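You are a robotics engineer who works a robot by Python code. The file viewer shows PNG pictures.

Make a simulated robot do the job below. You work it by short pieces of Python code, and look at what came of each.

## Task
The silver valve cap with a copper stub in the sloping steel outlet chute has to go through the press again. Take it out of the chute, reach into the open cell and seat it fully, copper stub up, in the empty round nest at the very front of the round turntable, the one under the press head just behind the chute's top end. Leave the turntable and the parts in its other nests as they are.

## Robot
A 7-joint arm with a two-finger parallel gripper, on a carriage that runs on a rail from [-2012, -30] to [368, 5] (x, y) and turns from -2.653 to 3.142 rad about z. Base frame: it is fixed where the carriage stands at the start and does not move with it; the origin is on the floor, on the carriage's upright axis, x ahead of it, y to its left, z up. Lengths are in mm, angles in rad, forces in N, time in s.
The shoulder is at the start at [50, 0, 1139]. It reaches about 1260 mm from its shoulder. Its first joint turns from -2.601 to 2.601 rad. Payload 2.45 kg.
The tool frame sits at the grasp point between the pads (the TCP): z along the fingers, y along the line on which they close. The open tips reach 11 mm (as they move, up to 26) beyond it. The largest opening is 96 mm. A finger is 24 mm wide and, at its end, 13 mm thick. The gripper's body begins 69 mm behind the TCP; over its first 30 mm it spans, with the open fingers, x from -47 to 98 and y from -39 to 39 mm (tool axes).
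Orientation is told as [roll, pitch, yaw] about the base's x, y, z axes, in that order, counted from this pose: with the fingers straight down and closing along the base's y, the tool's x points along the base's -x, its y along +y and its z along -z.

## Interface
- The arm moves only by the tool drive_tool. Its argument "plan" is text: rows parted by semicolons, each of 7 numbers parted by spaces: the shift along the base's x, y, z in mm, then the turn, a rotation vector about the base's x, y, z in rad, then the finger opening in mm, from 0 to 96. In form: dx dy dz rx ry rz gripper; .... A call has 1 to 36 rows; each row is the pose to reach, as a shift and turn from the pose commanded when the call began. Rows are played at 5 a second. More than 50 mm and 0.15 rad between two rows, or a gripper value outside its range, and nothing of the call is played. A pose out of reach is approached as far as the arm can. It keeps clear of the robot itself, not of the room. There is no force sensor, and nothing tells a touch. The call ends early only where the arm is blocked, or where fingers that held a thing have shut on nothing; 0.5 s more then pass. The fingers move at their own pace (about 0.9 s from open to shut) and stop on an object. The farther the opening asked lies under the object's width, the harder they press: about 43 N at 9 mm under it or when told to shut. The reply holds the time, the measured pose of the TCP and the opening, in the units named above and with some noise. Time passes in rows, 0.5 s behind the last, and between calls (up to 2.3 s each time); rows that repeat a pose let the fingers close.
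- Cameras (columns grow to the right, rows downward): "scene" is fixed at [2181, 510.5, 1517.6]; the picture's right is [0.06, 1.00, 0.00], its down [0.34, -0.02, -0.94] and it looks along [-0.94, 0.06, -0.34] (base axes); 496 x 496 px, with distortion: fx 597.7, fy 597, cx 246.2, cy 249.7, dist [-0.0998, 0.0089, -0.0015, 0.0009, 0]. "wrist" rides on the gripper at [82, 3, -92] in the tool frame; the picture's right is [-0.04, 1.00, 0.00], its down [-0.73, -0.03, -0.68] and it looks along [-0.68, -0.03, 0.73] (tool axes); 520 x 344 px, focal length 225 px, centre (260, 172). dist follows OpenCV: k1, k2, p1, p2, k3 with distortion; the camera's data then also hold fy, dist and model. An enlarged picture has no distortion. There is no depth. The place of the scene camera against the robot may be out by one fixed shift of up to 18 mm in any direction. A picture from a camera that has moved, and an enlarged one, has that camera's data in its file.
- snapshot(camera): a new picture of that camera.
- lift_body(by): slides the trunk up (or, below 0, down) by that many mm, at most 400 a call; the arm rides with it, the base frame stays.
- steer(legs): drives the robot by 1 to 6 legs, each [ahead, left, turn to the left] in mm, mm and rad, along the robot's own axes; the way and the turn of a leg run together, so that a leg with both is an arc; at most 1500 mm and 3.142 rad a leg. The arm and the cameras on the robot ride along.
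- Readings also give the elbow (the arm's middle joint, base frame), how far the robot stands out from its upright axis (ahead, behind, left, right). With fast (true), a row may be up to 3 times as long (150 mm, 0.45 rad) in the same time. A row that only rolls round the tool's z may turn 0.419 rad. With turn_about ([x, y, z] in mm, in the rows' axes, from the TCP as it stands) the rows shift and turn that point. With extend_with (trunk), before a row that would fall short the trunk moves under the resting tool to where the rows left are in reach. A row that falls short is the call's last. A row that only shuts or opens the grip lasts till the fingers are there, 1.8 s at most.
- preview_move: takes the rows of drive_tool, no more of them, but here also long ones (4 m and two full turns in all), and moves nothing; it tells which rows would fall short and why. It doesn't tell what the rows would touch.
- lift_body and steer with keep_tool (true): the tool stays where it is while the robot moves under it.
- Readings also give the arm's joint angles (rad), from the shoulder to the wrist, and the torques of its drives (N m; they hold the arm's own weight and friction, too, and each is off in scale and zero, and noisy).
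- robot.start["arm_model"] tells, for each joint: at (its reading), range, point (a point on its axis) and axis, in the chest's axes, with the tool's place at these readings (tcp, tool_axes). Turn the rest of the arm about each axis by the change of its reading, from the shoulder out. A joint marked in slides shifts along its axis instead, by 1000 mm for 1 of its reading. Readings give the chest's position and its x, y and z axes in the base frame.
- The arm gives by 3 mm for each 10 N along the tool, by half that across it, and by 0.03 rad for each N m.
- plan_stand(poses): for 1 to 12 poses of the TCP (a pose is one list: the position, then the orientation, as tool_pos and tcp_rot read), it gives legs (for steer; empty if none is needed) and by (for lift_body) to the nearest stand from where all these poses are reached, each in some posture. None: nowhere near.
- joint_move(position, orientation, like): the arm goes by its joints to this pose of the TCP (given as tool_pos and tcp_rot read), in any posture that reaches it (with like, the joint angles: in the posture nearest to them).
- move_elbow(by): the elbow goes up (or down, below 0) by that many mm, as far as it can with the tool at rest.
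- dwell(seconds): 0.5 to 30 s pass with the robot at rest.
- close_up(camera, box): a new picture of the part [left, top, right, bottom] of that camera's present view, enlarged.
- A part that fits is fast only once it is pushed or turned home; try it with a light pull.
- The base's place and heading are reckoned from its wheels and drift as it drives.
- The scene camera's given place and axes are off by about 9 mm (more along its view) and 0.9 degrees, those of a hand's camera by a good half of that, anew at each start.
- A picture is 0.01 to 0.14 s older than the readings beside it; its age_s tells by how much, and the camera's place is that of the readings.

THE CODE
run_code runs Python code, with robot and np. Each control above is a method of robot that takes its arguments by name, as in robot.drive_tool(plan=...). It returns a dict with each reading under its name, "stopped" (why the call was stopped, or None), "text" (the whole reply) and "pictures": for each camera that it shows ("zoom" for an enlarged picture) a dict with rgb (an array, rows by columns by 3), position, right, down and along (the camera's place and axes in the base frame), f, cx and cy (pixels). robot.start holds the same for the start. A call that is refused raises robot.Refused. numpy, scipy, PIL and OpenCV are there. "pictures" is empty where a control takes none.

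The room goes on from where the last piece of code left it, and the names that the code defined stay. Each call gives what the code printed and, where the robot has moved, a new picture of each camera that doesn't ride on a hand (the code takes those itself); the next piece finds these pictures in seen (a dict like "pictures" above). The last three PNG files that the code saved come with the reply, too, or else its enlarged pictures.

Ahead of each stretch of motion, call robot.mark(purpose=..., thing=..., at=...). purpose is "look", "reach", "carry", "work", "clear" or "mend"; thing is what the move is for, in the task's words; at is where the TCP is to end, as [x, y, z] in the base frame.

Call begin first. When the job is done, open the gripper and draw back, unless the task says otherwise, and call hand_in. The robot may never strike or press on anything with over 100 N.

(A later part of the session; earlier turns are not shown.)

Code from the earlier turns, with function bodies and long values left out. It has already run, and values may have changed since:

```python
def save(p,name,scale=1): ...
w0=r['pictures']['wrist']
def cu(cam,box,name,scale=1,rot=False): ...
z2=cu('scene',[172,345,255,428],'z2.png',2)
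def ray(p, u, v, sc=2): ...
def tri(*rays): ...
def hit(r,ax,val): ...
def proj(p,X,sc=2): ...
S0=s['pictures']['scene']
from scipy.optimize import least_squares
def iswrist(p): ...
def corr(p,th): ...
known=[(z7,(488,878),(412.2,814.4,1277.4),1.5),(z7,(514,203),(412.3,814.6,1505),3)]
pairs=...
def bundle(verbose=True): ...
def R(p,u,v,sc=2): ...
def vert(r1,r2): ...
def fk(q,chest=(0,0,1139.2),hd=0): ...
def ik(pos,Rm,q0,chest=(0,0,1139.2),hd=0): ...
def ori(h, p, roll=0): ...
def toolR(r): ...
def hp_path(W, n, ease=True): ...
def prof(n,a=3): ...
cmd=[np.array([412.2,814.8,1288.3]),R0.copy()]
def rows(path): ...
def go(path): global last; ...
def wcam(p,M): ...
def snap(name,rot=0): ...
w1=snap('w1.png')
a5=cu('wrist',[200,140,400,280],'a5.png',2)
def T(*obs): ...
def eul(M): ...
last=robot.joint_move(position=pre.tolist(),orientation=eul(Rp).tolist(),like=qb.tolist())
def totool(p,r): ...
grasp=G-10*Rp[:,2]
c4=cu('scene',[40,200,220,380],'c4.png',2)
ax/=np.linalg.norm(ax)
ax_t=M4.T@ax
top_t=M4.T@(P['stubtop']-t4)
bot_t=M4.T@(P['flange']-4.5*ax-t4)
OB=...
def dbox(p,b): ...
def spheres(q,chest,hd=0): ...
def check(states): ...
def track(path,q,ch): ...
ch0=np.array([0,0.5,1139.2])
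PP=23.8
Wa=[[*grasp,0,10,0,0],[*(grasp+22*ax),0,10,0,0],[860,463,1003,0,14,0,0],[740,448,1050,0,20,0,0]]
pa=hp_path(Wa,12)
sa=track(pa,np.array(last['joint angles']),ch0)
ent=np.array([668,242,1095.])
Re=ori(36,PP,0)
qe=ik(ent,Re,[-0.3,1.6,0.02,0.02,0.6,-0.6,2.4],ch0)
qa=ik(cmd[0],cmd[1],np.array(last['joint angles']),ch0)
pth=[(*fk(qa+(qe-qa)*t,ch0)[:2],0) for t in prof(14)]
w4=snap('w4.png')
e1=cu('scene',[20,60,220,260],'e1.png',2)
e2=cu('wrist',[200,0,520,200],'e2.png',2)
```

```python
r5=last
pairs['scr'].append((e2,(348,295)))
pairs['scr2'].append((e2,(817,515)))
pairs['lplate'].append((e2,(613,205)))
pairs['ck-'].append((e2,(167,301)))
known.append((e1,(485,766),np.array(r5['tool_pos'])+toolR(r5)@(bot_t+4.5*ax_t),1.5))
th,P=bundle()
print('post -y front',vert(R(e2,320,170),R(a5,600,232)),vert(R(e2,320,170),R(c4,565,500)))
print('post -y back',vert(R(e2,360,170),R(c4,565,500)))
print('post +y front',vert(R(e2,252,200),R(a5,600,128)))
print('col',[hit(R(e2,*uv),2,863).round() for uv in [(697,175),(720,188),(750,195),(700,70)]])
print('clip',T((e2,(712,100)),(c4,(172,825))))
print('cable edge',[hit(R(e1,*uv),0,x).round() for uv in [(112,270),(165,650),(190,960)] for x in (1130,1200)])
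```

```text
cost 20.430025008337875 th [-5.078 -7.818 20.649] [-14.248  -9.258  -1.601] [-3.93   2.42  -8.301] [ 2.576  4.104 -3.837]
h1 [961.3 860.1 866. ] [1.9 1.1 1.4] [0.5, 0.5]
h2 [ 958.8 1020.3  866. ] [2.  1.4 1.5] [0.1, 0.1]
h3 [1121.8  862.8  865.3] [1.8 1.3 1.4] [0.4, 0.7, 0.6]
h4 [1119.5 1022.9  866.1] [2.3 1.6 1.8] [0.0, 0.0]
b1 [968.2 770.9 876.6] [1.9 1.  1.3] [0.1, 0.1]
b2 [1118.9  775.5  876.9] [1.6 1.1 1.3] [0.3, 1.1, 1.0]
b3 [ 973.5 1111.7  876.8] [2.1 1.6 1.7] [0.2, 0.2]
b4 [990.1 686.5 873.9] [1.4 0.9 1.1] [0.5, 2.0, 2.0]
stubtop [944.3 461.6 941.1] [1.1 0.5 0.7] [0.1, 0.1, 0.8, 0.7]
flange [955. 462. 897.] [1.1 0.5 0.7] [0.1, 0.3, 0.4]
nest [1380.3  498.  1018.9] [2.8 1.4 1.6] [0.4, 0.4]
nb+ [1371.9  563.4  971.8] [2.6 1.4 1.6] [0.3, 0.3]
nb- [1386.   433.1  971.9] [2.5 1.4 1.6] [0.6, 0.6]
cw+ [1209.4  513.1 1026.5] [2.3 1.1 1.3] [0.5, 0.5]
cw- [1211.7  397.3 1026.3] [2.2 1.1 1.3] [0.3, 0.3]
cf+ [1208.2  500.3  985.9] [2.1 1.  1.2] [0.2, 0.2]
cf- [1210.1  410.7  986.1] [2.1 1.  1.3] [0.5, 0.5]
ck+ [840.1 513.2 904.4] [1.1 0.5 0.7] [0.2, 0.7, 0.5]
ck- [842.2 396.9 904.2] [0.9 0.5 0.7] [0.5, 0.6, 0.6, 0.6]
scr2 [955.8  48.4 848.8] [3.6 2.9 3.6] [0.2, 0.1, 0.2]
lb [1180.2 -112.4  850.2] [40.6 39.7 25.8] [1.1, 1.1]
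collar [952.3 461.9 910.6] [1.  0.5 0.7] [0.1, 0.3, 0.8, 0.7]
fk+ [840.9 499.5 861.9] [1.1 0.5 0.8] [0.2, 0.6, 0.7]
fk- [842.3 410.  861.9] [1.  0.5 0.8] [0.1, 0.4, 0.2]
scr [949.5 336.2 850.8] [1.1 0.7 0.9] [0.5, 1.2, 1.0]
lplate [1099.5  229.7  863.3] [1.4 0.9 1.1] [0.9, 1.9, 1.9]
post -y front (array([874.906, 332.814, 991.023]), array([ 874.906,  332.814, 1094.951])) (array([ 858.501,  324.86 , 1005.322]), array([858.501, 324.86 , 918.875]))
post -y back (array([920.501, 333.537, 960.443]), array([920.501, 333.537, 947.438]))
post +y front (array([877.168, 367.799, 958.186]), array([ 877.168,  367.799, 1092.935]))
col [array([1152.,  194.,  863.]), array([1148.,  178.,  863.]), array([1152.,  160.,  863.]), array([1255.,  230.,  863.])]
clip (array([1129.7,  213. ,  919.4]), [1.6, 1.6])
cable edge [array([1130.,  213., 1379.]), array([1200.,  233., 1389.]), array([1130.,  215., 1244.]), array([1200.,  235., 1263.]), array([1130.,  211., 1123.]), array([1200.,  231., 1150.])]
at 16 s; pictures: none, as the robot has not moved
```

```python
A,_=T((w4,(163,420)),(w0,(385,82))); print('bin -x+y',A,_)
print('bin -x-y',hit(R(w0,133,113),2,A[2]))
B,_=T((w4,(177,458)),(w0,(410,31))); print('stand -x+y',B,_)
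print('stand -x-y',hit(R(w0,146,48),2,B[2]))
print('rail',[hit(R(w0,*uv),2,60).round() for uv in [(140,5),(240,5),(200,35)]],[hit(R(w1,*uv),2,30).round() for uv in [(110,520),(85,490),(60,470),(0,545)]])
print('trunk',[hit(R(e1,*uv),0,x).round() for uv in [(170,750),(565,735),(520,515),(100,135)] for x in (0,120)])
f1=cu('wrist',[200,180,400,330],'f1.png',2)
f2=cu('scene',[100,0,330,230],'f2.png',2)
for X in [(0,330,1300),(150,330,1300),(0,330,600),(150,330,600),(150,330,200),(-1000,330,100),(-2000,300,100)]: print(X,np.round(proj(corr(S0,th),X,1)))
fin=np.array([1374,492,1058.])
print(robot.plan_stand(poses=[[*fin,*eul(ori(42,PP))]])['text'])
for xs in (230,250,280,310,345):
    q=ik(fin,ori(42,PP),qe,ch0+[xs,xs*.0147,0]); print(xs,q); check([(q,ch0+[xs,xs*.0147,0])])
```

```text
bin -x+y [473.4 631.7 716.6] [4.9, 4.9]
bin -x-y [494.493 274.793 716.6  ]
stand -x+y [428.1 655.  622.4] [1.5, 1.5]
stand -x-y [434.088 270.995 622.4  ]
rail [array([428., -90.,  60.]), array([436., 146.,  60.]), array([490.,  21.,  60.])] [array([ 574., -139.,   30.]), array([557., -52.,  30.]), array([536.,   7.,  30.]), array([425., -96.,  30.])]
trunk [array([   0., -110.,  864.]), array([120., -76., 900.]), array([  0., 192., 870.]), array([120., 209., 906.]), array([   0.,  170., 1043.]), array([ 120.,  189., 1070.]), array([   0., -105., 1322.]), array([ 120.,  -71., 1333.])]
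f1.png {'position': array([ 626.2,  209.2, 1206.8]), 'right': array([ 0.575, -0.817, -0.038]), 'down': array([-0.758, -0.515, -0.4  ]), 'along': array([ 0.307,  0.259, -0.916]), 'f': 516.8, 'cx': 168.3, 'cy': -18.3, 'age_s': 0.043} (344, 520, 3)
f2.png {'position': array([2181. ,  510.5, 1517.6]), 'right': array([0.063, 0.998, 0.   ]), 'down': array([ 0.343, -0.021, -0.939]), 'along': array([-0.937,  0.059, -0.344]), 'f': 1256.5, 'cx': 315.7, 'cy': 537.4, 'age_s': 0.029} (496, 496, 3)
(0, 330, 1300) [163.  90.]
(150, 330, 1300) [160.  95.]
(0, 330, 600) [172. 273.]
(150, 330, 600) [169. 289.]
(150, 330, 200) [175. 381.]
(-1000, 330, 100) [187. 285.]
(-2000, 300, 100) [188. 229.]
legs: [[360.5, 5.3, 0.0]]
by: 0.0
230 [-0.359  1.577  0.276  0.276  0.685 -0.556  2.378]
{'post': (27, 'boom', [954.0, 257.0, 1144.0]), 'lcol': (44, 'boom', [1080.0, 304.0, 1144.0]), 'head': (25, 'wrist', [1227.0, 359.0, 1145.0]), 'punch': (36, 'cam', [1373.0, 458.0, 1176.0]), 'wall': (60, 'body', [1265.0, 394.0, 1123.0])}
250 [-0.366  1.577  0.266  0.266  0.676 -0.552  2.388]
{'post': (29, 'boom', [958.0, 256.0, 1144.0]), 'lcol': (43, 'boom', [1084.0, 305.0, 1144.0]), 'head': (25, 'wrist', [1227.0, 359.0, 1145.0]), 'punch': (36, 'cam', [1373.0, 458.0, 1176.0]), 'wall': (60, 'body', [1265.0, 394.0, 1123.0])}
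280 [-0.377  1.577  0.252  0.252  0.662 -0.546  2.404]
{'post': (32, 'boom', [958.0, 253.0, 1144.0]), 'lcol': (42, 'boom', [1083.0, 303.0, 1144.0]), 'head': (25, 'wrist', [1227.0, 359.0, 1145.0]), 'punch': (36, 'cam', [1373.0, 458.0, 1176.0]), 'wall': (60, 'body', [1265.0, 394.0, 1123.0])}
310 [-0.388  1.577  0.238  0.238  0.647 -0.539  2.422]
{'post': (36, 'boom', [957.0, 249.0, 1143.0]), 'lcol': (40, 'boom', [1082.0, 300.0, 1144.0]), 'head': (25, 'wrist', [1227.0, 359.0, 1145.0]), 'punch': (36, 'cam', [1373.0, 458.0, 1176.0]), 'wall': (60, 'body', [1265.0, 394.0, 1123.0])}
345 [-0.402  1.578  0.222  0.222  0.628 -0.531  2.445]
{'post': (40, 'boom', [961.0, 246.0, 1143.0]), 'lcol': (38, 'boom', [1085.0, 299.0, 1144.0]), 'head': (25, 'wrist', [1227.0, 359.0, 1145.0]), 'punch': (36, 'cam', [1373.0, 458.0, 1176.0]), 'wall': (60, 'body', [1265.0, 394.0, 1123.0])}
at 16 s; pictures: scene, f1.png, f2.png
```

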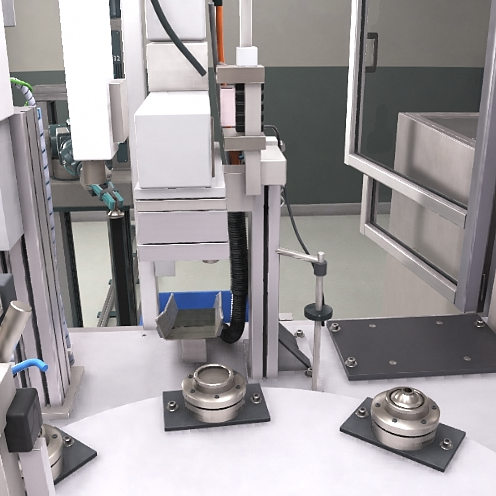

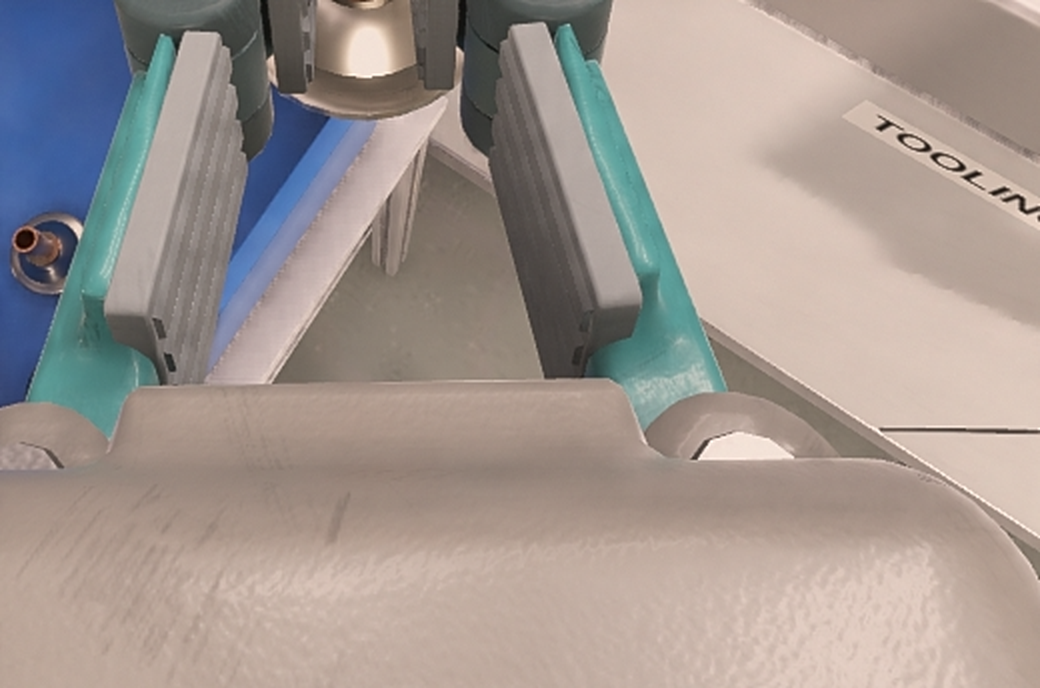

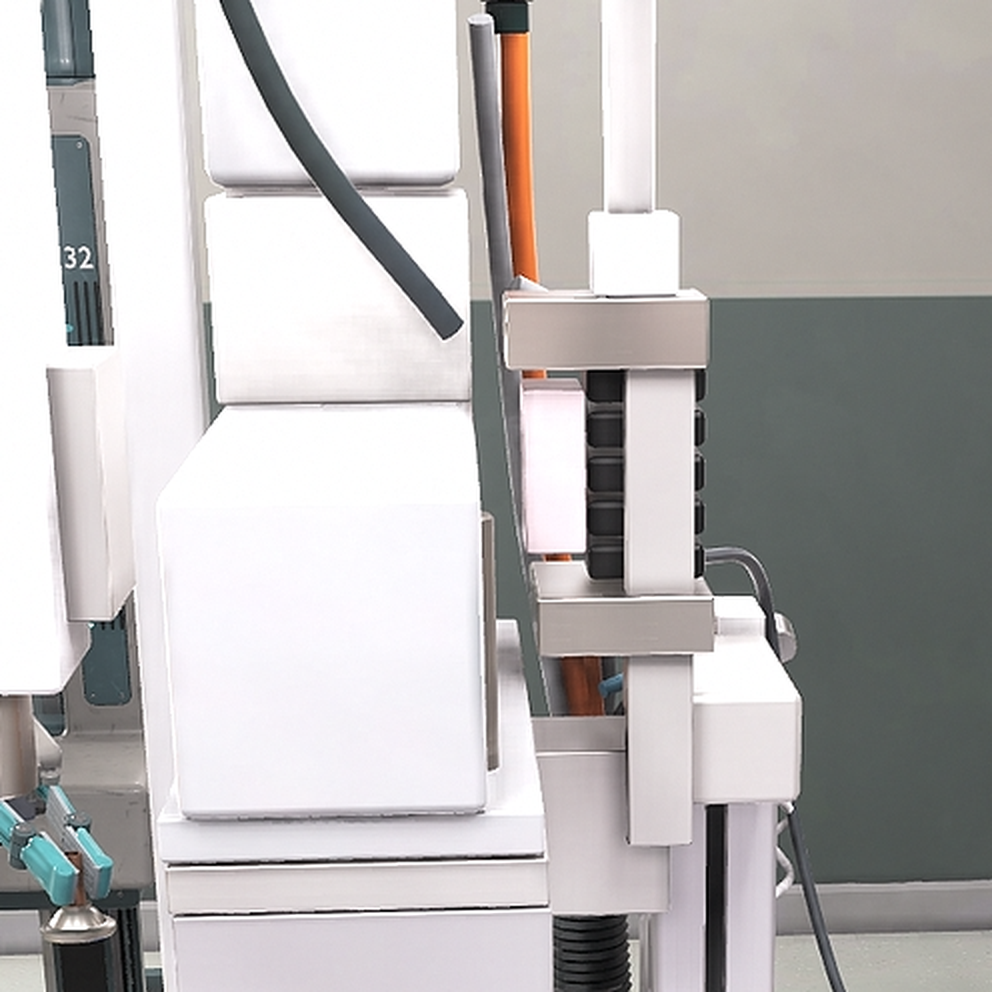

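```python
robot.mark(purpose='carry',thing='silver valve cap, into the open cell',at=(ent+[260,4,0]).tolist())
last=robot.steer(legs=[[260,3.8,0]]); print(last['text']); r6=last
w5=snap('w5.png')
g1=cu('scene',[30,130,190,290],'g1.png',2)
```

```text
t: 17.9
tool_pos: [926.4, 245.7, 1093.2]
tcp_rot: [-0.002, 1.16, -2.515]
width: 12.0
joint angles: [-0.269, 1.66, 0.007, 0.007, 0.6, -0.611, 2.482]
joint torques: [4.32, 19.31, 2.95, 5.37, 0.08, 0.97, -0.14]
elbow: [668.4, 102.0, 1171.2]
trunk travel left (down, up): [-644.0, 66.0]
robot x, y, heading: [259.4, 1.3, -0.005]
stands out: [701.0, 2484.0, 330.0, 219.0]
chest position: [261.6, 3.2, 1137.6]
chest axes: [[1.0, -0.0001, -0.0001], [0.0001, 1.0, -0.0002], [0.0001, 0.0002, 1.0]]
g1.png {'position': array([2181. ,  510.5, 1517.6]), 'right': array([0.063, 0.998, 0.   ]), 'down': array([ 0.343, -0.021, -0.939]), 'along': array([-0.937,  0.059, -0.344]), 'f': 1809.6, 'cx': 666.4, 'cy': 370.1, 'age_s': 0.031} (496, 496, 3)
at 18 s; pictures: scene, w5.png, g1.png
```

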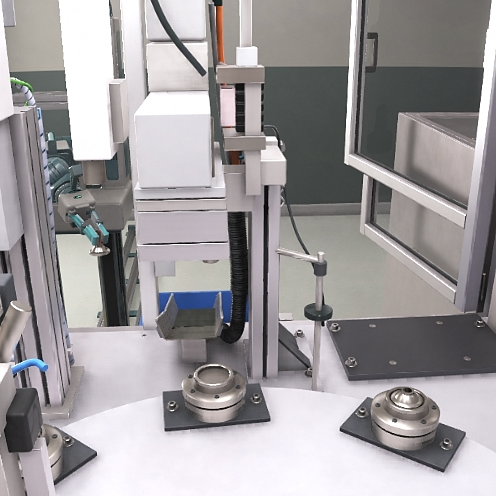

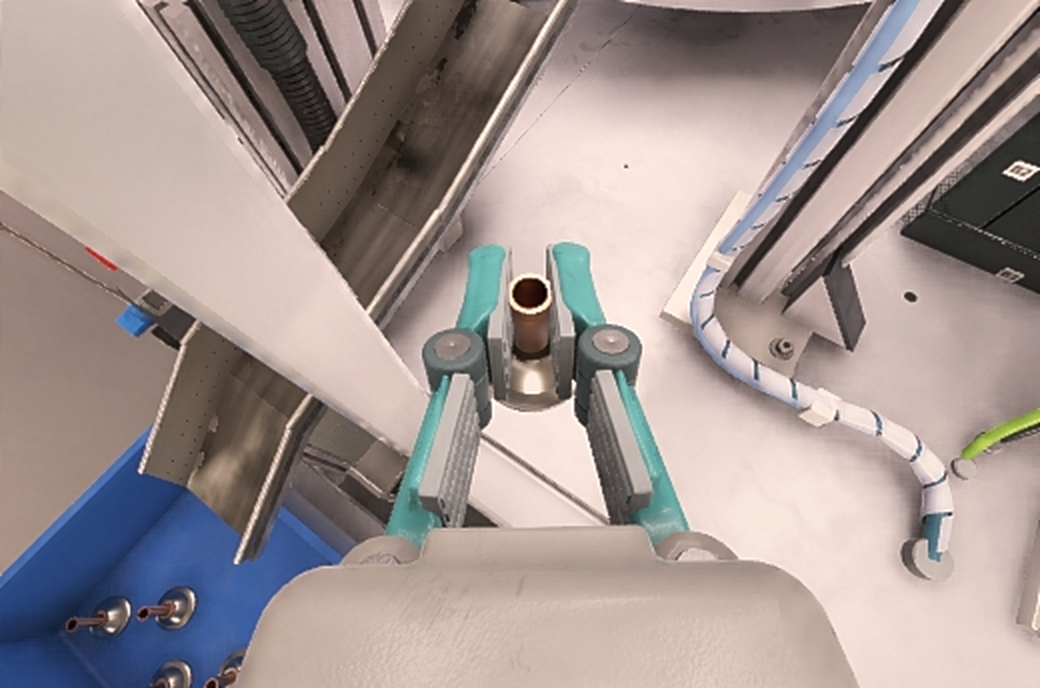

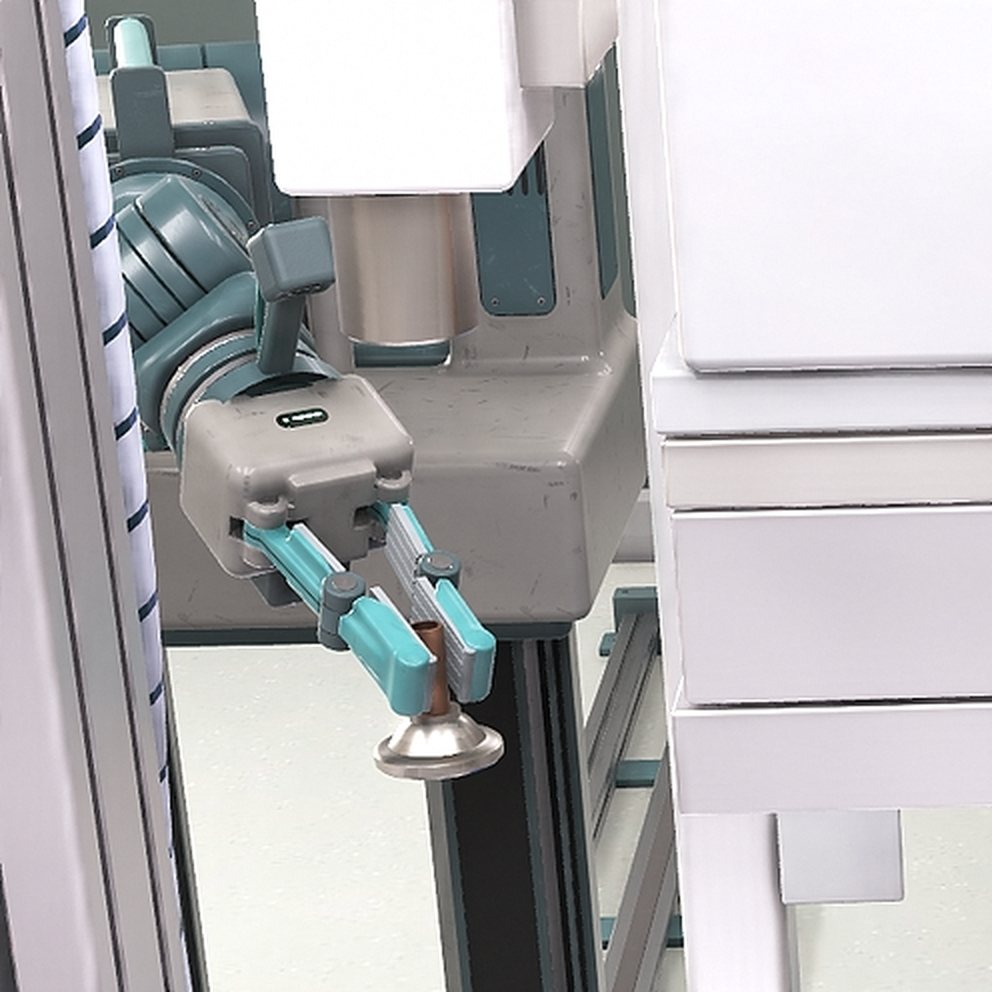

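```python
OB.update(post=([870,329,800],[923,372,2000]),lcol=([1120,100,850],[1245,217,1400]),head=([1190,393,1223],[1440,528,1600]),wall=([1120,394,950],[1213,412,1029]))
ch1=ch0+[259.3,3.5,-0.8]
cmd[0]=ent+[259.3,3.5,-0.8]
Wc=[[*cmd[0],36,PP,0,0],[1070,290,1092,32,PP,0,0],[1200,350,1087,31,PP,0,0],[1258,396,1079,33,PP,0,0],[1298,432,1077,37,PP,0,0]]
pc=hp_path(Wc,18); sc_=track(pc,qe,ch1); check(sc_); print(np.array([q for q,_ in sc_])[::3])
pv=robot.preview_move(plan=rows(pc))['text']; print(pv)
if 'every row' in pv:
    robot.mark(purpose='carry',thing='silver valve cap, to the empty front nest',at=[1298,432,1077])
    r7=go(pc)
    w6=snap('w6.png')
    u,v=proj(corr(w6,th),P['nest'],1); print(u,v)
    h1=cu('wrist',[int(u-75),int(v-50),int(u+75),int(v+50)],'h1.png',2)
    h2=cu('scene',[130,280,270,420],'h2.png',2)
```

```text
{'post': (46, 'boom', [956.0, 244.0, 1159.0]), 'lcol': (19, 'wrist', [1071.0, 275.0, 1169.0]), 'head': (10, 'cam', [1213.0, 399.0, 1213.0]), 'wall': (14, 'cap', [1218.0, 389.0, 1041.0])}
[[-0.268  1.66   0.013  0.013  0.586 -0.612  2.496]
 [-0.283  1.648  0.046  0.046  0.522 -0.572  2.567]
 [-0.298  1.636  0.085  0.085  0.471 -0.543  2.624]
 [-0.312  1.625  0.124  0.124  0.436 -0.521  2.663]
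 [-0.333  1.614  0.162  0.162  0.411 -0.503  2.69 ]
 [-0.353  1.602  0.2    0.2    0.487 -0.509  2.605]]
rows 18 max step [26.591  0.029]
every row is in reach
rows 18 max step [26.591  0.029]
t: 22.0
tool_pos: [1299.9, 434.5, 1077.1]
tcp_rot: [0.006, 1.158, -2.49]
width: 12.0
joint angles: [-0.36, 1.599, 0.213, 0.213, 0.546, -0.52, 2.536]
joint torques: [4.61, 34.66, -0.16, 2.88, 0.05, 1.11, -0.17]
elbow: [1047.7, 280.7, 1158.0]
joints allow a turn about the tool's z of: [0.349, -5.411]
trunk travel left (down, up): [-644.0, 66.0]
robot x, y, heading: [259.9, 1.4, -0.005]
stands out: [1072.0, 2484.0, 462.0, 218.0]
chest position: [262.1, 3.0, 1137.6]
chest axes: [[1.0, -0.0001, -0.0001], [0.0001, 1.0, 0.0], [0.0001, 0.0, 1.0]]
err [1.9 2.5 0.1] [-0.    -0.004  0.   ]
261.0379396074751 97.04716186782935
h1.png {'position': array([1260.1,  400.4, 1188.8]), 'right': array([ 0.588, -0.808, -0.035]), 'down': array([-0.749, -0.528, -0.401]), 'along': array([ 0.306,  0.262, -0.915]), 'f': 775.1, 'cx': 256.6, 'cy': 430.0, 'age_s': 0.022} (344, 520, 3)
h2.png {'position': array([2181. ,  510.5, 1517.6]), 'right': array([0.063, 0.998, 0.   ]), 'down': array([ 0.343, -0.021, -0.939]), 'along': array([-0.937,  0.059, -0.344]), 'f': 2080.5, 'cx': 411.2, 'cy': -105.8, 'age_s': 0.042} (496, 496, 3)
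at 22 s; pictures: scene, w6.png, h1.png, h2.png
```

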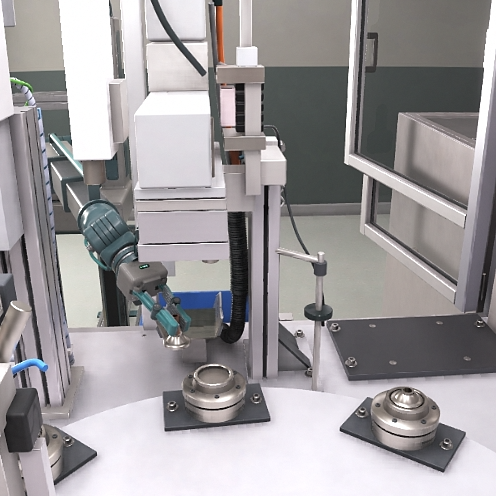

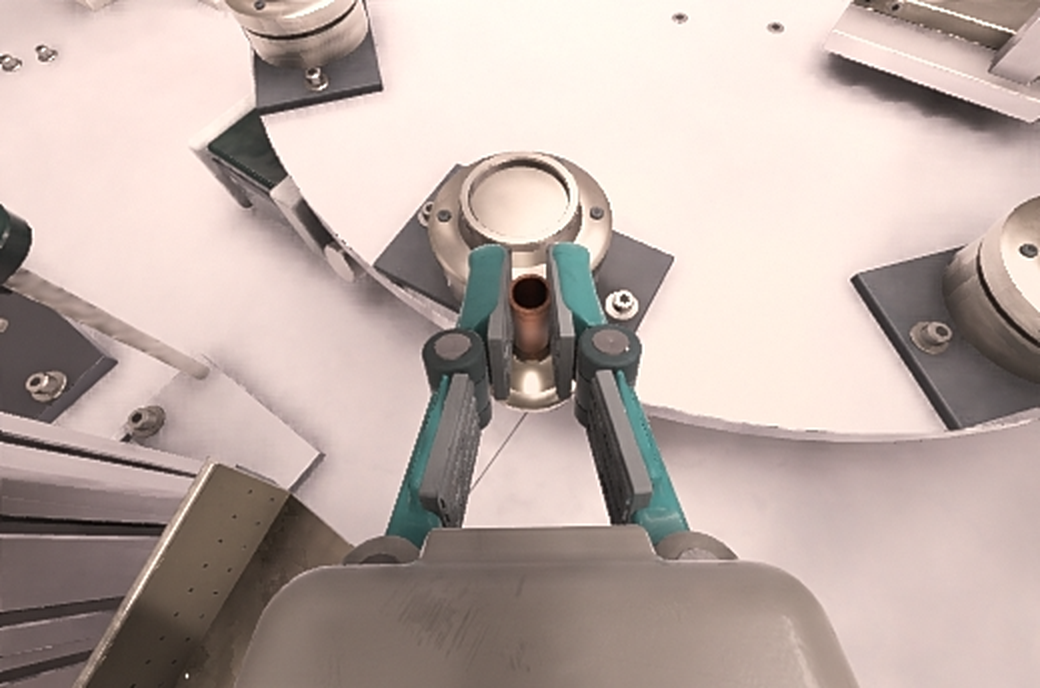

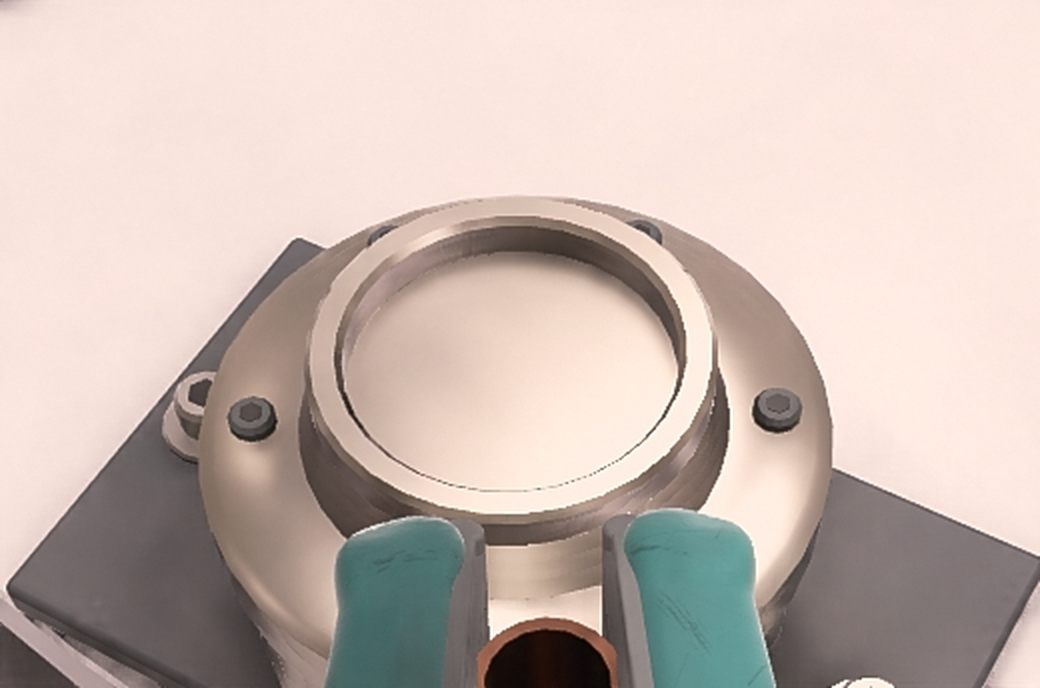

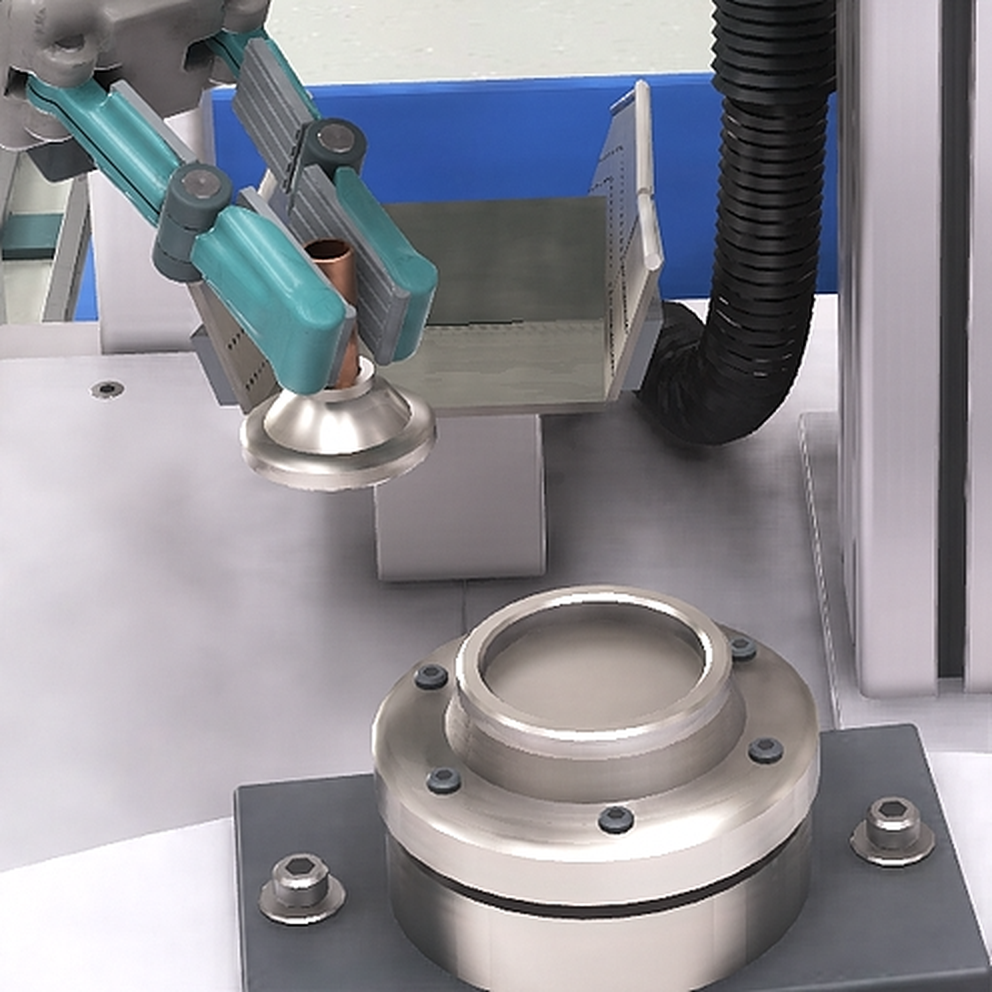

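```python
h3=cu('scene',[135,290,218,373],'h3.png',2)
h4=cu('wrist',[210,115,320,215],'h4.png',2)
h5=cu('wrist',[215,68,305,128],'h5.png',2)
rr=[robot.snapshot(camera='wrist') for _ in range(3)]
print([r.get('tool_pos') for r in rr],[r['pictures']['wrist']['position'] for r in rr])
```

```text
h3.png {'position': array([2181. ,  510.5, 1517.6]), 'right': array([0.063, 0.998, 0.   ]), 'down': array([ 0.343, -0.021, -0.939]), 'along': array([-0.937,  0.059, -0.344]), 'f': 3522.0, 'cx': 661.5, 'cy': -238.2, 'age_s': 0.042} (496, 496, 3)
h4.png {'position': array([1260.1,  400.4, 1188.8]), 'right': array([ 0.588, -0.808, -0.035]), 'down': array([-0.749, -0.528, -0.401]), 'along': array([ 0.306,  0.262, -0.915]), 'f': 775.1, 'cx': 242.8, 'cy': 196.1, 'age_s': 0.022} (344, 520, 3)
h5.png {'position': array([1260.1,  400.4, 1188.8]), 'right': array([ 0.588, -0.808, -0.035]), 'down': array([-0.749, -0.528, -0.401]), 'along': array([ 0.306,  0.262, -0.915]), 'f': 1291.9, 'cx': 260.0, 'cy': 596.3, 'age_s': 0.022} (344, 520, 3)
[None, None, None] [array([1260.1,  400.4, 1188.8]), array([1260.1,  400.4, 1188.8]), array([1260.1,  400.4, 1188.8])]
at 22 s; pictures: h3.png, h4.png, h5.png
```

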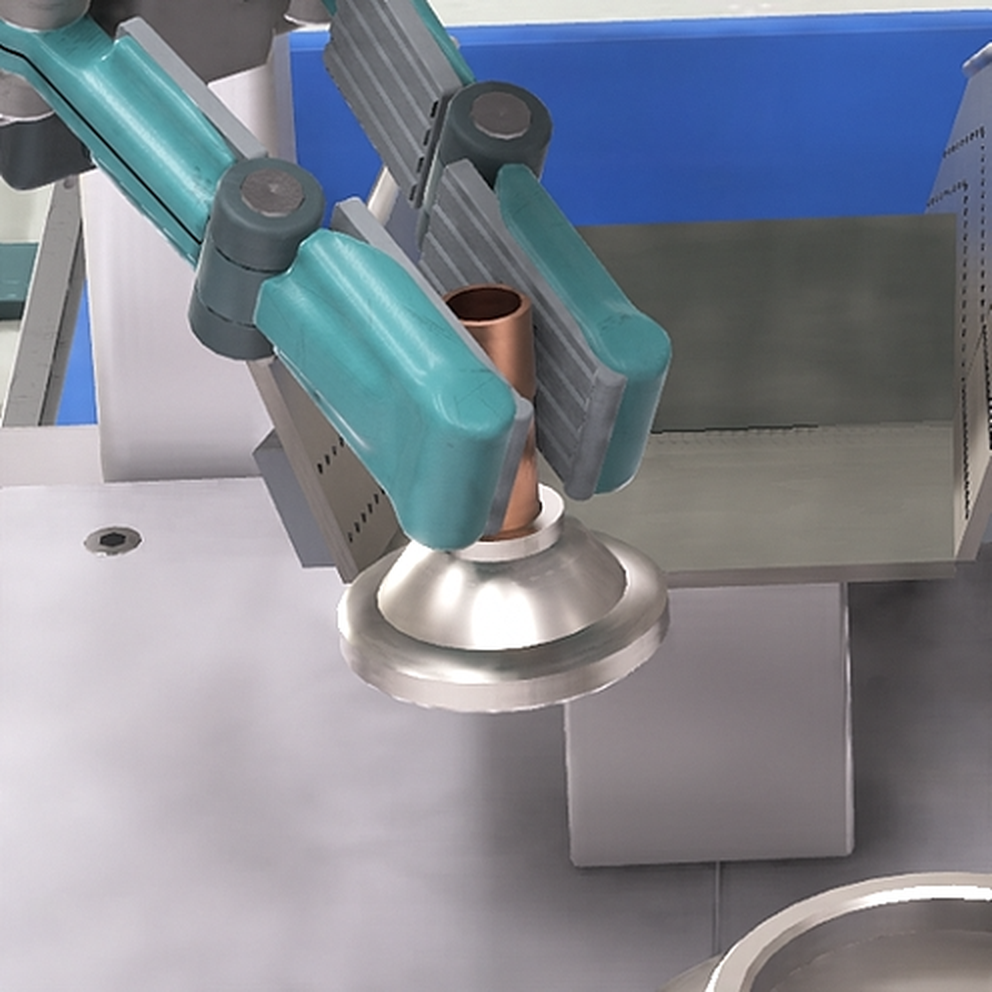

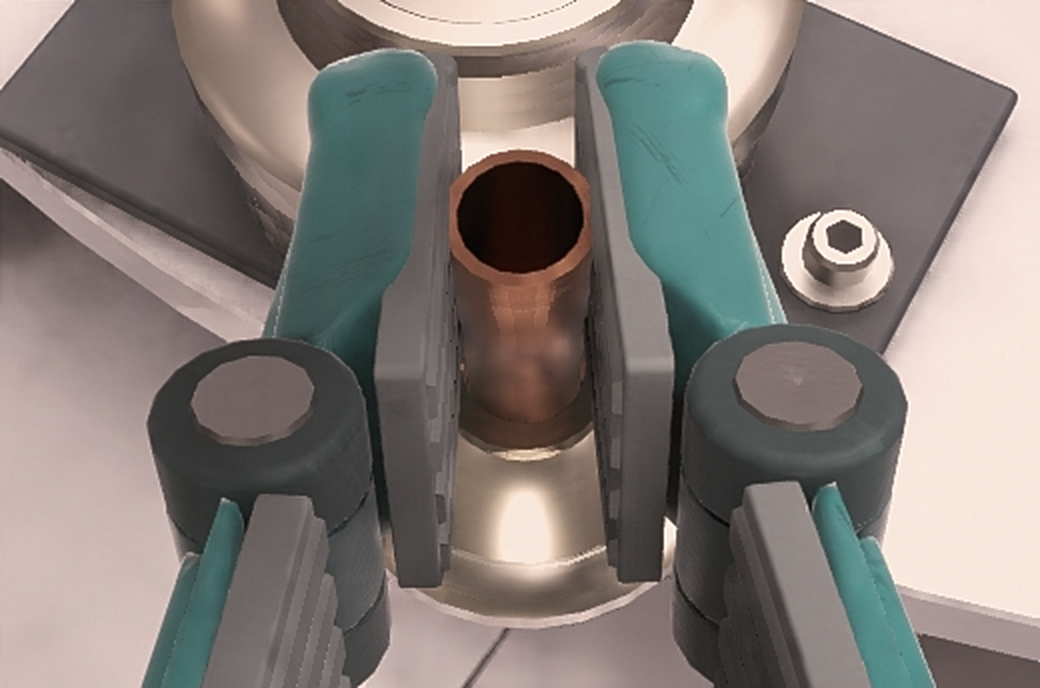

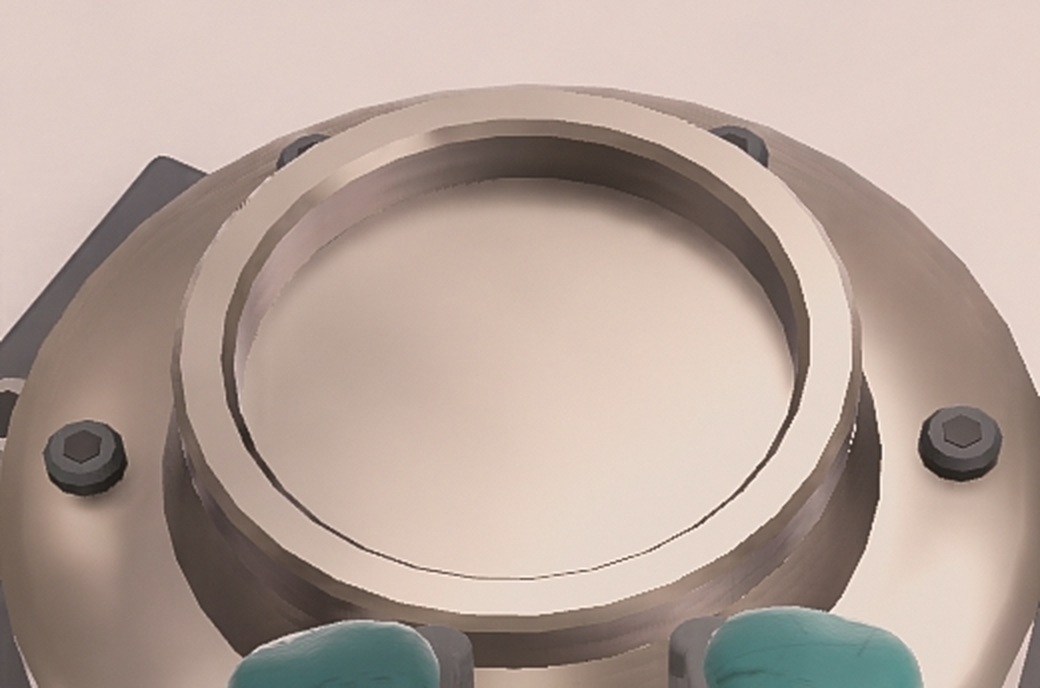

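```python
loc={'sL':[(z2,(748,317)),(h5,(82,447))],'sR':[(z2,(247,536)),(h5,(962,431))],'nb-':[(z2,(12,688)),(h4,(846,237))],
'kR':[(h3,(272,191)),(h4,(799,383))],'kL':[(h3,(500,114)),(h4,(253,397))],'top':[(h3,(486,305)),(h4,(520.5,218))],
'dome':[(h3,(501.5,588)),(h4,(525,409))],'pc':[(h2,(915,726)),(h1,(10,585))]}
def locfit(loc):
    def res(v):
        t=th.copy(); t[6:]+=v*np.array([3,3,3,.004,.004,.004]); r=list(v)
        for n,obs in loc.items():
            (o1,d1),(o2,d2)=[ray(corr(p,t),*uv) for p,uv in obs]; nn=np.cross(d1,d2); r.append((o2-o1)@nn/np.linalg.norm(nn)/0.3)
        return r
    v=least_squares(res,np.zeros(6)); t=th.copy(); t[6:]+=v.x*np.array([3,3,3,.004,.004,.004]); print(v.x,v.fun[6:]*.3)
    return t,{n:tri(*[ray(corr(p,t),*uv) for p,uv in obs])[0] for n,obs in loc.items()}
tl,Q=locfit(loc)
for n in Q: print(n,Q[n].round(1))
def circ(p,pts,z,t):
    X=np.array([hit(ray(corr(p,t),*uv),2,z)[:2] for uv in pts]); v=least_squares(lambda v:np.linalg.norm(X-v[:2],axis=1)-v[2],[*X.mean(0),20]); return v.x.round(1),v.fun.round(1)
cN=(Q['sL']+Q['sR'])/2; print('screw mid',cN)
for z in (1016,1018,1020):
    print(z,circ(h5,[(222,365),(809,345),(520,119),(515,580)],z,tl),circ(z2,[(304,348),(698,335),(500,231),(503,449)],z,tl))
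print('bore',circ(h5,[(235,372),(797,355),(520,137),(515,578)],1017,tl))
for z in (1010,1011,1012): print('floor',z,circ(h5,[(245,380),(793,375),(520,177),(340,228),(700,232)],z,tl))
a=Q['top']-Q['dome']; print('axis',a/np.linalg.norm(a),np.linalg.norm(a))
M7=toolR(r7); print('pred top',np.array(r7['tool_pos'])+M7@top_t,'bot',np.array(r7['tool_pos'])+M7@bot_t, M7@ax_t)
print('dome circ',circ(h3,[(378,597),(626,580),(503,651)],Q['dome'][2],tl),'flange bottom',[circ(h3,[(341,648),(668,622),(505,712)],Q['dome'][2]-d,tl)[0] for d in (4,5,6)])
```

```text
[ 0.525  0.242  1.213  0.617 -1.476  0.119] [ 0.042 -0.468  0.566 -0.065 -0.207  0.322 -0.287  0.091]
sL [1355.   530.8 1005.1]
sR [1401.9  465.6 1005. ]
nb- [1385.2  432.8  971.4]
kR [1300.   410.5 1096.3]
kL [1277.8  439.8 1096.3]
top [1306.4  438.7 1081.6]
dome [1307.4  439.3 1039. ]
pc [1324.   572.2  961.4]
screw mid [1378.457  498.207 1005.056]
1016 (array([1379.8,  499.4,   25.7]), array([-0.1, -0.1,  0.1,  0.1])) (array([1375.1,  498. ,   25.7]), array([-0.1, -0.1,  0.1,  0.1]))
1018 (array([1378.4,  498.3,   25.4]), array([-0.1, -0.1,  0.1,  0.1])) (array([1378.2,  498. ,   25.6]), array([-0.1, -0.1,  0.1,  0.1]))
1020 (array([1377. ,  497.1,   25.1]), array([-0.1, -0.1,  0.1,  0.1])) (array([1381.3,  498.1,   25.5]), array([-0.1, -0.1,  0.1,  0.1]))
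bore (array([1378.4,  498.2,   24.4]), array([-0., -0.,  0.,  0.]))
floor 1010 (array([1379.9,  499.7,   24.6]), array([-0.2,  0.2, -0. ,  0.3, -0.3]))
floor 1011 (array([1379.3,  499.1,   24.5]), array([-0.2,  0.2, -0. ,  0.3, -0.3]))
floor 1012 (array([1378.6,  498.6,   24.3]), array([-0.2,  0.2, -0. ,  0.3, -0.3]))
axis [-0.024 -0.014  1.   ] 42.594612425753105
pred top [1307.776  440.218 1083.185] bot [1307.673  440.542 1033.208] [ 0.002 -0.006  1.   ]
dome circ (array([1307.8,  439.2,   16.8]), array([0., 0., 0.])) flange bottom [array([1311.6,  439.6,   22.2]), array([1309.8,  439.4,   22.2]), array([1308.1,  439.3,   22.3])]
at 22 s; pictures: none, as the robot has not moved
```

```python
bot=np.array([1307.7,439.3,1033.0]); nest=np.array([1378.4,498.2,1012.0]); PP2=24.8
bt=M7.T@(bot-np.array(r7['tool_pos'])); print(bt)
off=np.array(r7['tool_pos'])-cmd[0]
Rn=ori(41,PP2); seat=nest-Rn@bt; print('seat tcp',seat)
hov=seat+[0,0,12]-0.5*off
Wd=[[*cmd[0],37,PP,0,0],[1345,470,1075,39.5,24.4,0,0],[*hov,41,PP2,0,0]]
pd_=hp_path(Wd,8); sd_=track(pd_,np.array(r7['joint angles']),ch1); check(sd_); print(sd_[-1][0])
robot.mark(purpose='carry',thing='silver valve cap, to the empty front nest',at=seat.round(1).tolist())
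r8=go(pd_)
i1=cu('scene',[170,315,253,398],'i1.png',2)
i2=cu('wrist',[190,120,340,250],'i2.png',2)
```

```text
[-36.74    0.758  26.044]
seat tcp [1371.69   493.371 1056.276]
{'post': (33, 'boom', [951.0, 257.0, 1153.0]), 'lcol': (39, 'boom', [1096.0, 297.0, 1163.0]), 'head': (11, 'cam', [1237.0, 417.0, 1212.0]), 'punch': (29, 'cam', [1371.0, 459.0, 1186.0]), 'wall': (43, 'body', [1229.0, 380.0, 1117.0])}
[-0.375  1.592  0.261  0.261  0.606 -0.561  2.463]
rows 8 max step [15.879  0.012]
t: 24.1
tool_pos: [1371.0, 494.1, 1067.4]
tcp_rot: [0.005, 1.142, -2.419]
width: 12.0
joint angles: [-0.377, 1.59, 0.26, 0.26, 0.613, -0.555, 2.456]
joint torques: [3.53, 39.0, -0.62, 3.26, -0.02, 0.91, -0.15]
elbow: [1131.2, 328.4, 1156.3]
joints allow a turn about the tool's z of: [0.524, -5.411]
trunk travel left (down, up): [-644.0, 66.0]
robot x, y, heading: [259.9, 1.4, -0.005]
stands out: [1144.0, 2484.0, 523.0, 219.0]
chest position: [262.1, 3.0, 1137.6]
chest axes: [[1.0, -0.0001, -0.0001], [0.0001, 1.0, 0.0], [0.0001, 0.0, 1.0]]
err [ 0.26   1.979 -0.826] [ 0.001 -0.004  0.002]
i1.png {'position': array([2181. ,  510.5, 1517.6]), 'right': array([0.063, 0.998, 0.   ]), 'down': array([ 0.343, -0.021, -0.939]), 'along': array([-0.937,  0.059, -0.344]), 'f': 3515.0, 'cx': 454.1, 'cy': -385.4, 'age_s': 0.024} (496, 496, 3)
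i2.png {'position': array([1335.5,  459.4, 1179.5]), 'right': array([ 0.643, -0.765, -0.034]), 'down': array([-0.715, -0.584, -0.385]), 'along': array([ 0.275,  0.272, -0.922]), 'f': 596.3, 'cx': 246.8, 'cy': 137.6, 'age_s': 0.038} (344, 520, 3)
at 24 s; pictures: scene, i1.png, i2.png
```

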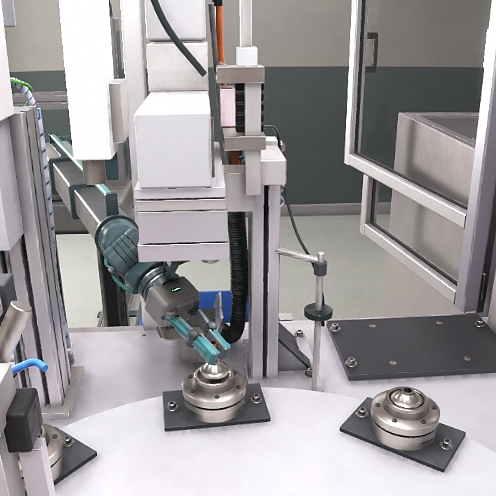

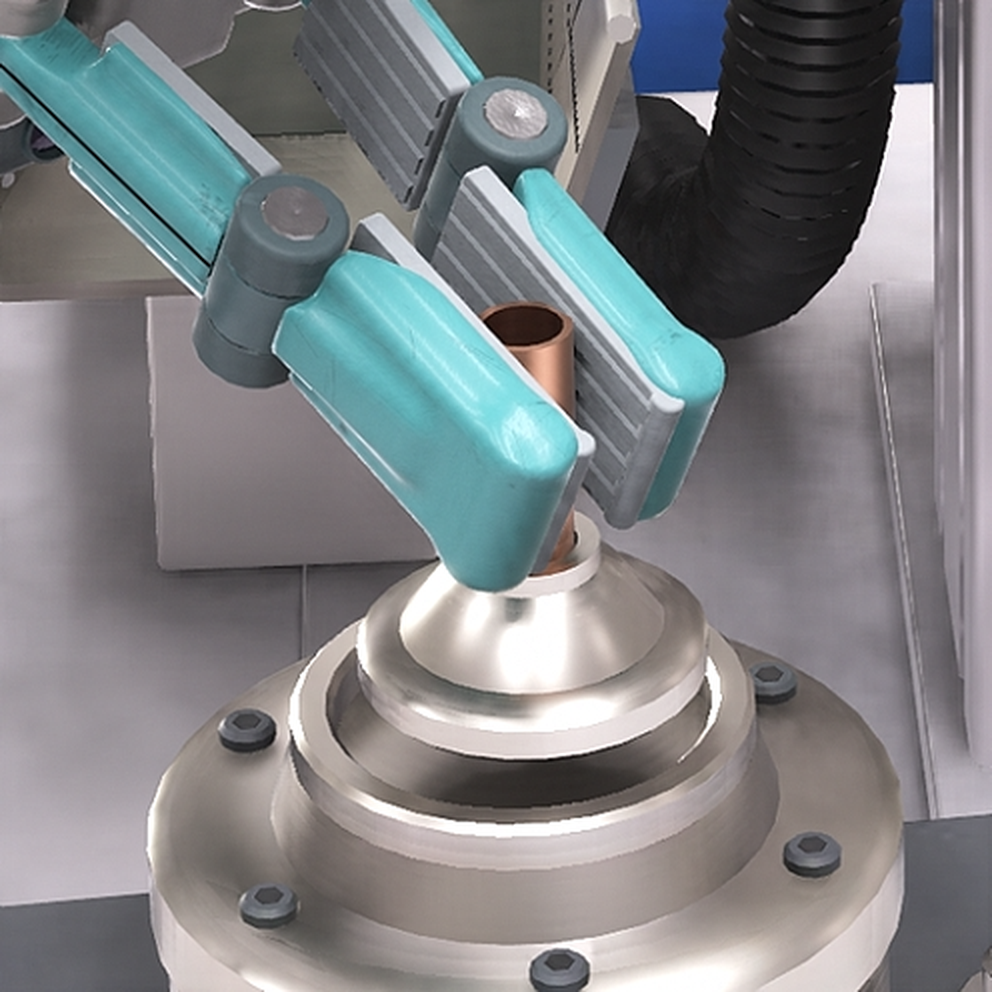

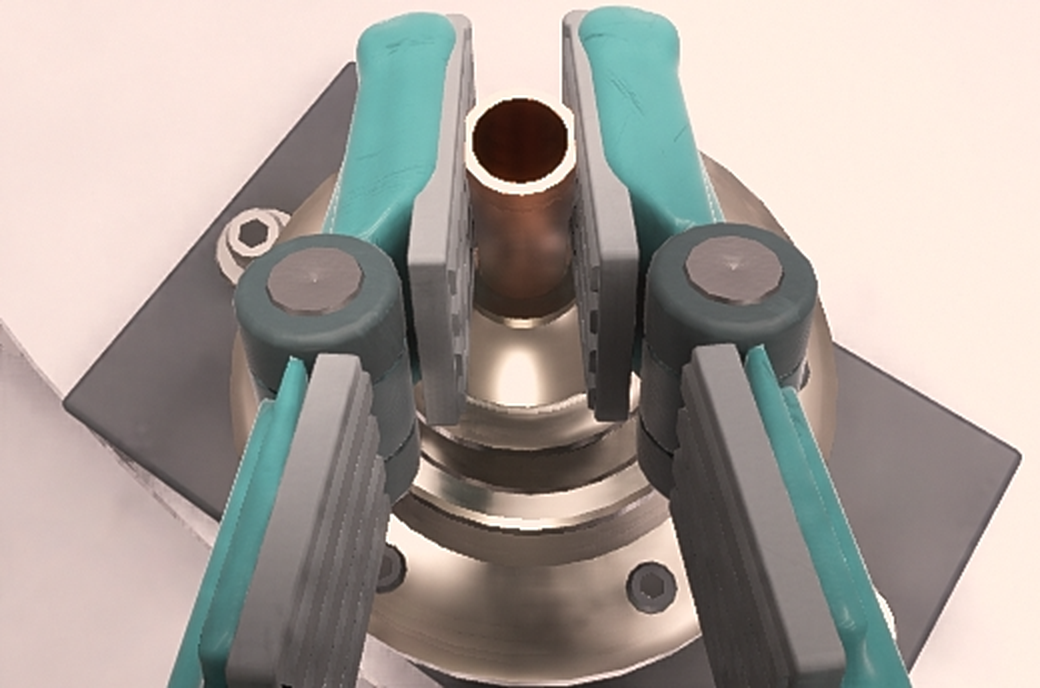

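```python
loc2={'s':[(i1,(246,721)),(i2,(652,586))],'nb+':[(h2,(892,809)),(i2,(254,234))],
'kR':[(i1,(295,212)),(i2,(734,267))],'kL':[(i1,(514,112)),(i2,(314,278))],'top':[(i1,(524,325)),(i2,(520,139.5))],
'pc':[(h2,(915,726)),(i2,(66,402))]}
t2,Q2=locfit(loc2)
for n in Q2: print(n,Q2[n].round(1))
zd=Q2['top'][2]-42.6
print('dome',circ(i1,[(400,633),(664,618),(534,694)],zd,t2),'bottom',circ(i1,[(359,683),(706,665),(533,760)],zd-6.1,t2),zd-6.1)
print('near edges: cap',hit(ray(corr(i2,t2),527,451),2,zd-6.1),'nest rim',hit(ray(corr(i2,t2),529,493),2,1018))
print('nest by wrist, flange',circ(i2,[(231,400),(836,385),(535,688)],999,t2))
```

```text
[ 0.567  0.295  0.632  0.462 -1.04   0.509] [ 0.038 -0.161  0.059 -0.415  0.153  0.312]
s [1361.1  461.2 1004.4]
nb+ [1370.8  563.6  971.1]
kR [1373.5  470.7 1086.7]
kL [1349.   498.5 1087. ]
top [1377.7  499.1 1071.9]
pc [1323.   572.1  960.7]
dome (array([1378.8,  499.3,   16.9]), array([0., 0., 0.])) bottom (array([1378.9,  499.2,   22.4]), array([0., 0., 0.])) 1023.2484363530542
near edges: cap [1361.329  485.013 1023.248] nest rim [1357.884  481.856 1018.   ]
nest by wrist, flange (array([1376.9,  497.3,   49.1]), array([ 0.,  0., -0.]))
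at 24 s; pictures: none, as the robot has not moved
```

```python
c0=cmd[0].copy()
pe=[(c0+[-0.6,-0.8,-1.5],Rn,0),(c0+[-0.8,-1.1,-4],Rn,0),(c0+[-0.8,-1.1,-7],Rn,0),(c0+[-0.8,-1.1,-10],Rn,0),(c0+[-0.8,-1.1,-12],Rn,0),(c0+[-0.8,-1.1,-13.2],Rn,0)]
robot.mark(purpose='carry',thing='silver valve cap, seated in the empty front nest',at=seat.round(1).tolist())
r9=go(pe)
j1=cu('scene',[170,315,253,398],'j1.png',2)
j2=cu('wrist',[190,120,340,250],'j2.png',2)
j3=cu('scene',[363,365,446,448],'j3.png',2)
```

```text
rows 6 max step [3. 0.]
t: 25.5
tool_pos: [1369.9, 491.3, 1056.5]
tcp_rot: [0.003, 1.144, -2.421]
width: 12.0
joint angles: [-0.375, 1.578, 0.26, 0.26, 0.627, -0.546, 2.44]
joint torques: [5.54, 32.75, -1.87, 1.43, -0.28, 0.39, -0.26]
elbow: [1128.8, 325.7, 1147.0]
joints allow a turn about the tool's z of: [0.524, -5.411]
trunk travel left (down, up): [-644.0, 66.0]
robot x, y, heading: [259.9, 1.4, -0.005]
stands out: [1143.0, 2484.0, 520.0, 218.0]
chest position: [261.7, 2.9, 1137.7]
chest axes: [[1.0, 0.0, 0.0003], [0.0, 1.0, 0.0], [-0.0003, 0.0, 1.0]]
err [-0.04   0.279  1.474] [ 0.003 -0.005  0.002]
j1.png {'position': array([2181. ,  510.5, 1517.6]), 'right': array([0.063, 0.998, 0.   ]), 'down': array([ 0.343, -0.021, -0.939]), 'along': array([-0.937,  0.059, -0.344]), 'f': 3515.0, 'cx': 454.1, 'cy': -385.4, 'age_s': 0.024} (496, 496, 3)
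j2.png {'position': array([1335.1,  455.7, 1169.5]), 'right': array([ 0.643, -0.765, -0.035]), 'down': array([-0.715, -0.583, -0.387]), 'along': array([ 0.276,  0.273, -0.921]), 'f': 596.3, 'cx': 246.8, 'cy': 137.6, 'age_s': 0.037} (344, 520, 3)
j3.png {'position': array([2181. ,  510.5, 1517.6]), 'right': array([0.063, 0.998, 0.   ]), 'down': array([ 0.343, -0.021, -0.939]), 'along': array([-0.937,  0.059, -0.344]), 'f': 3406.9, 'cx': -669.9, 'cy': -663.5, 'age_s': 0.024} (496, 496, 3)
at 25 s; pictures: scene, j1.png, j2.png, j3.png
```

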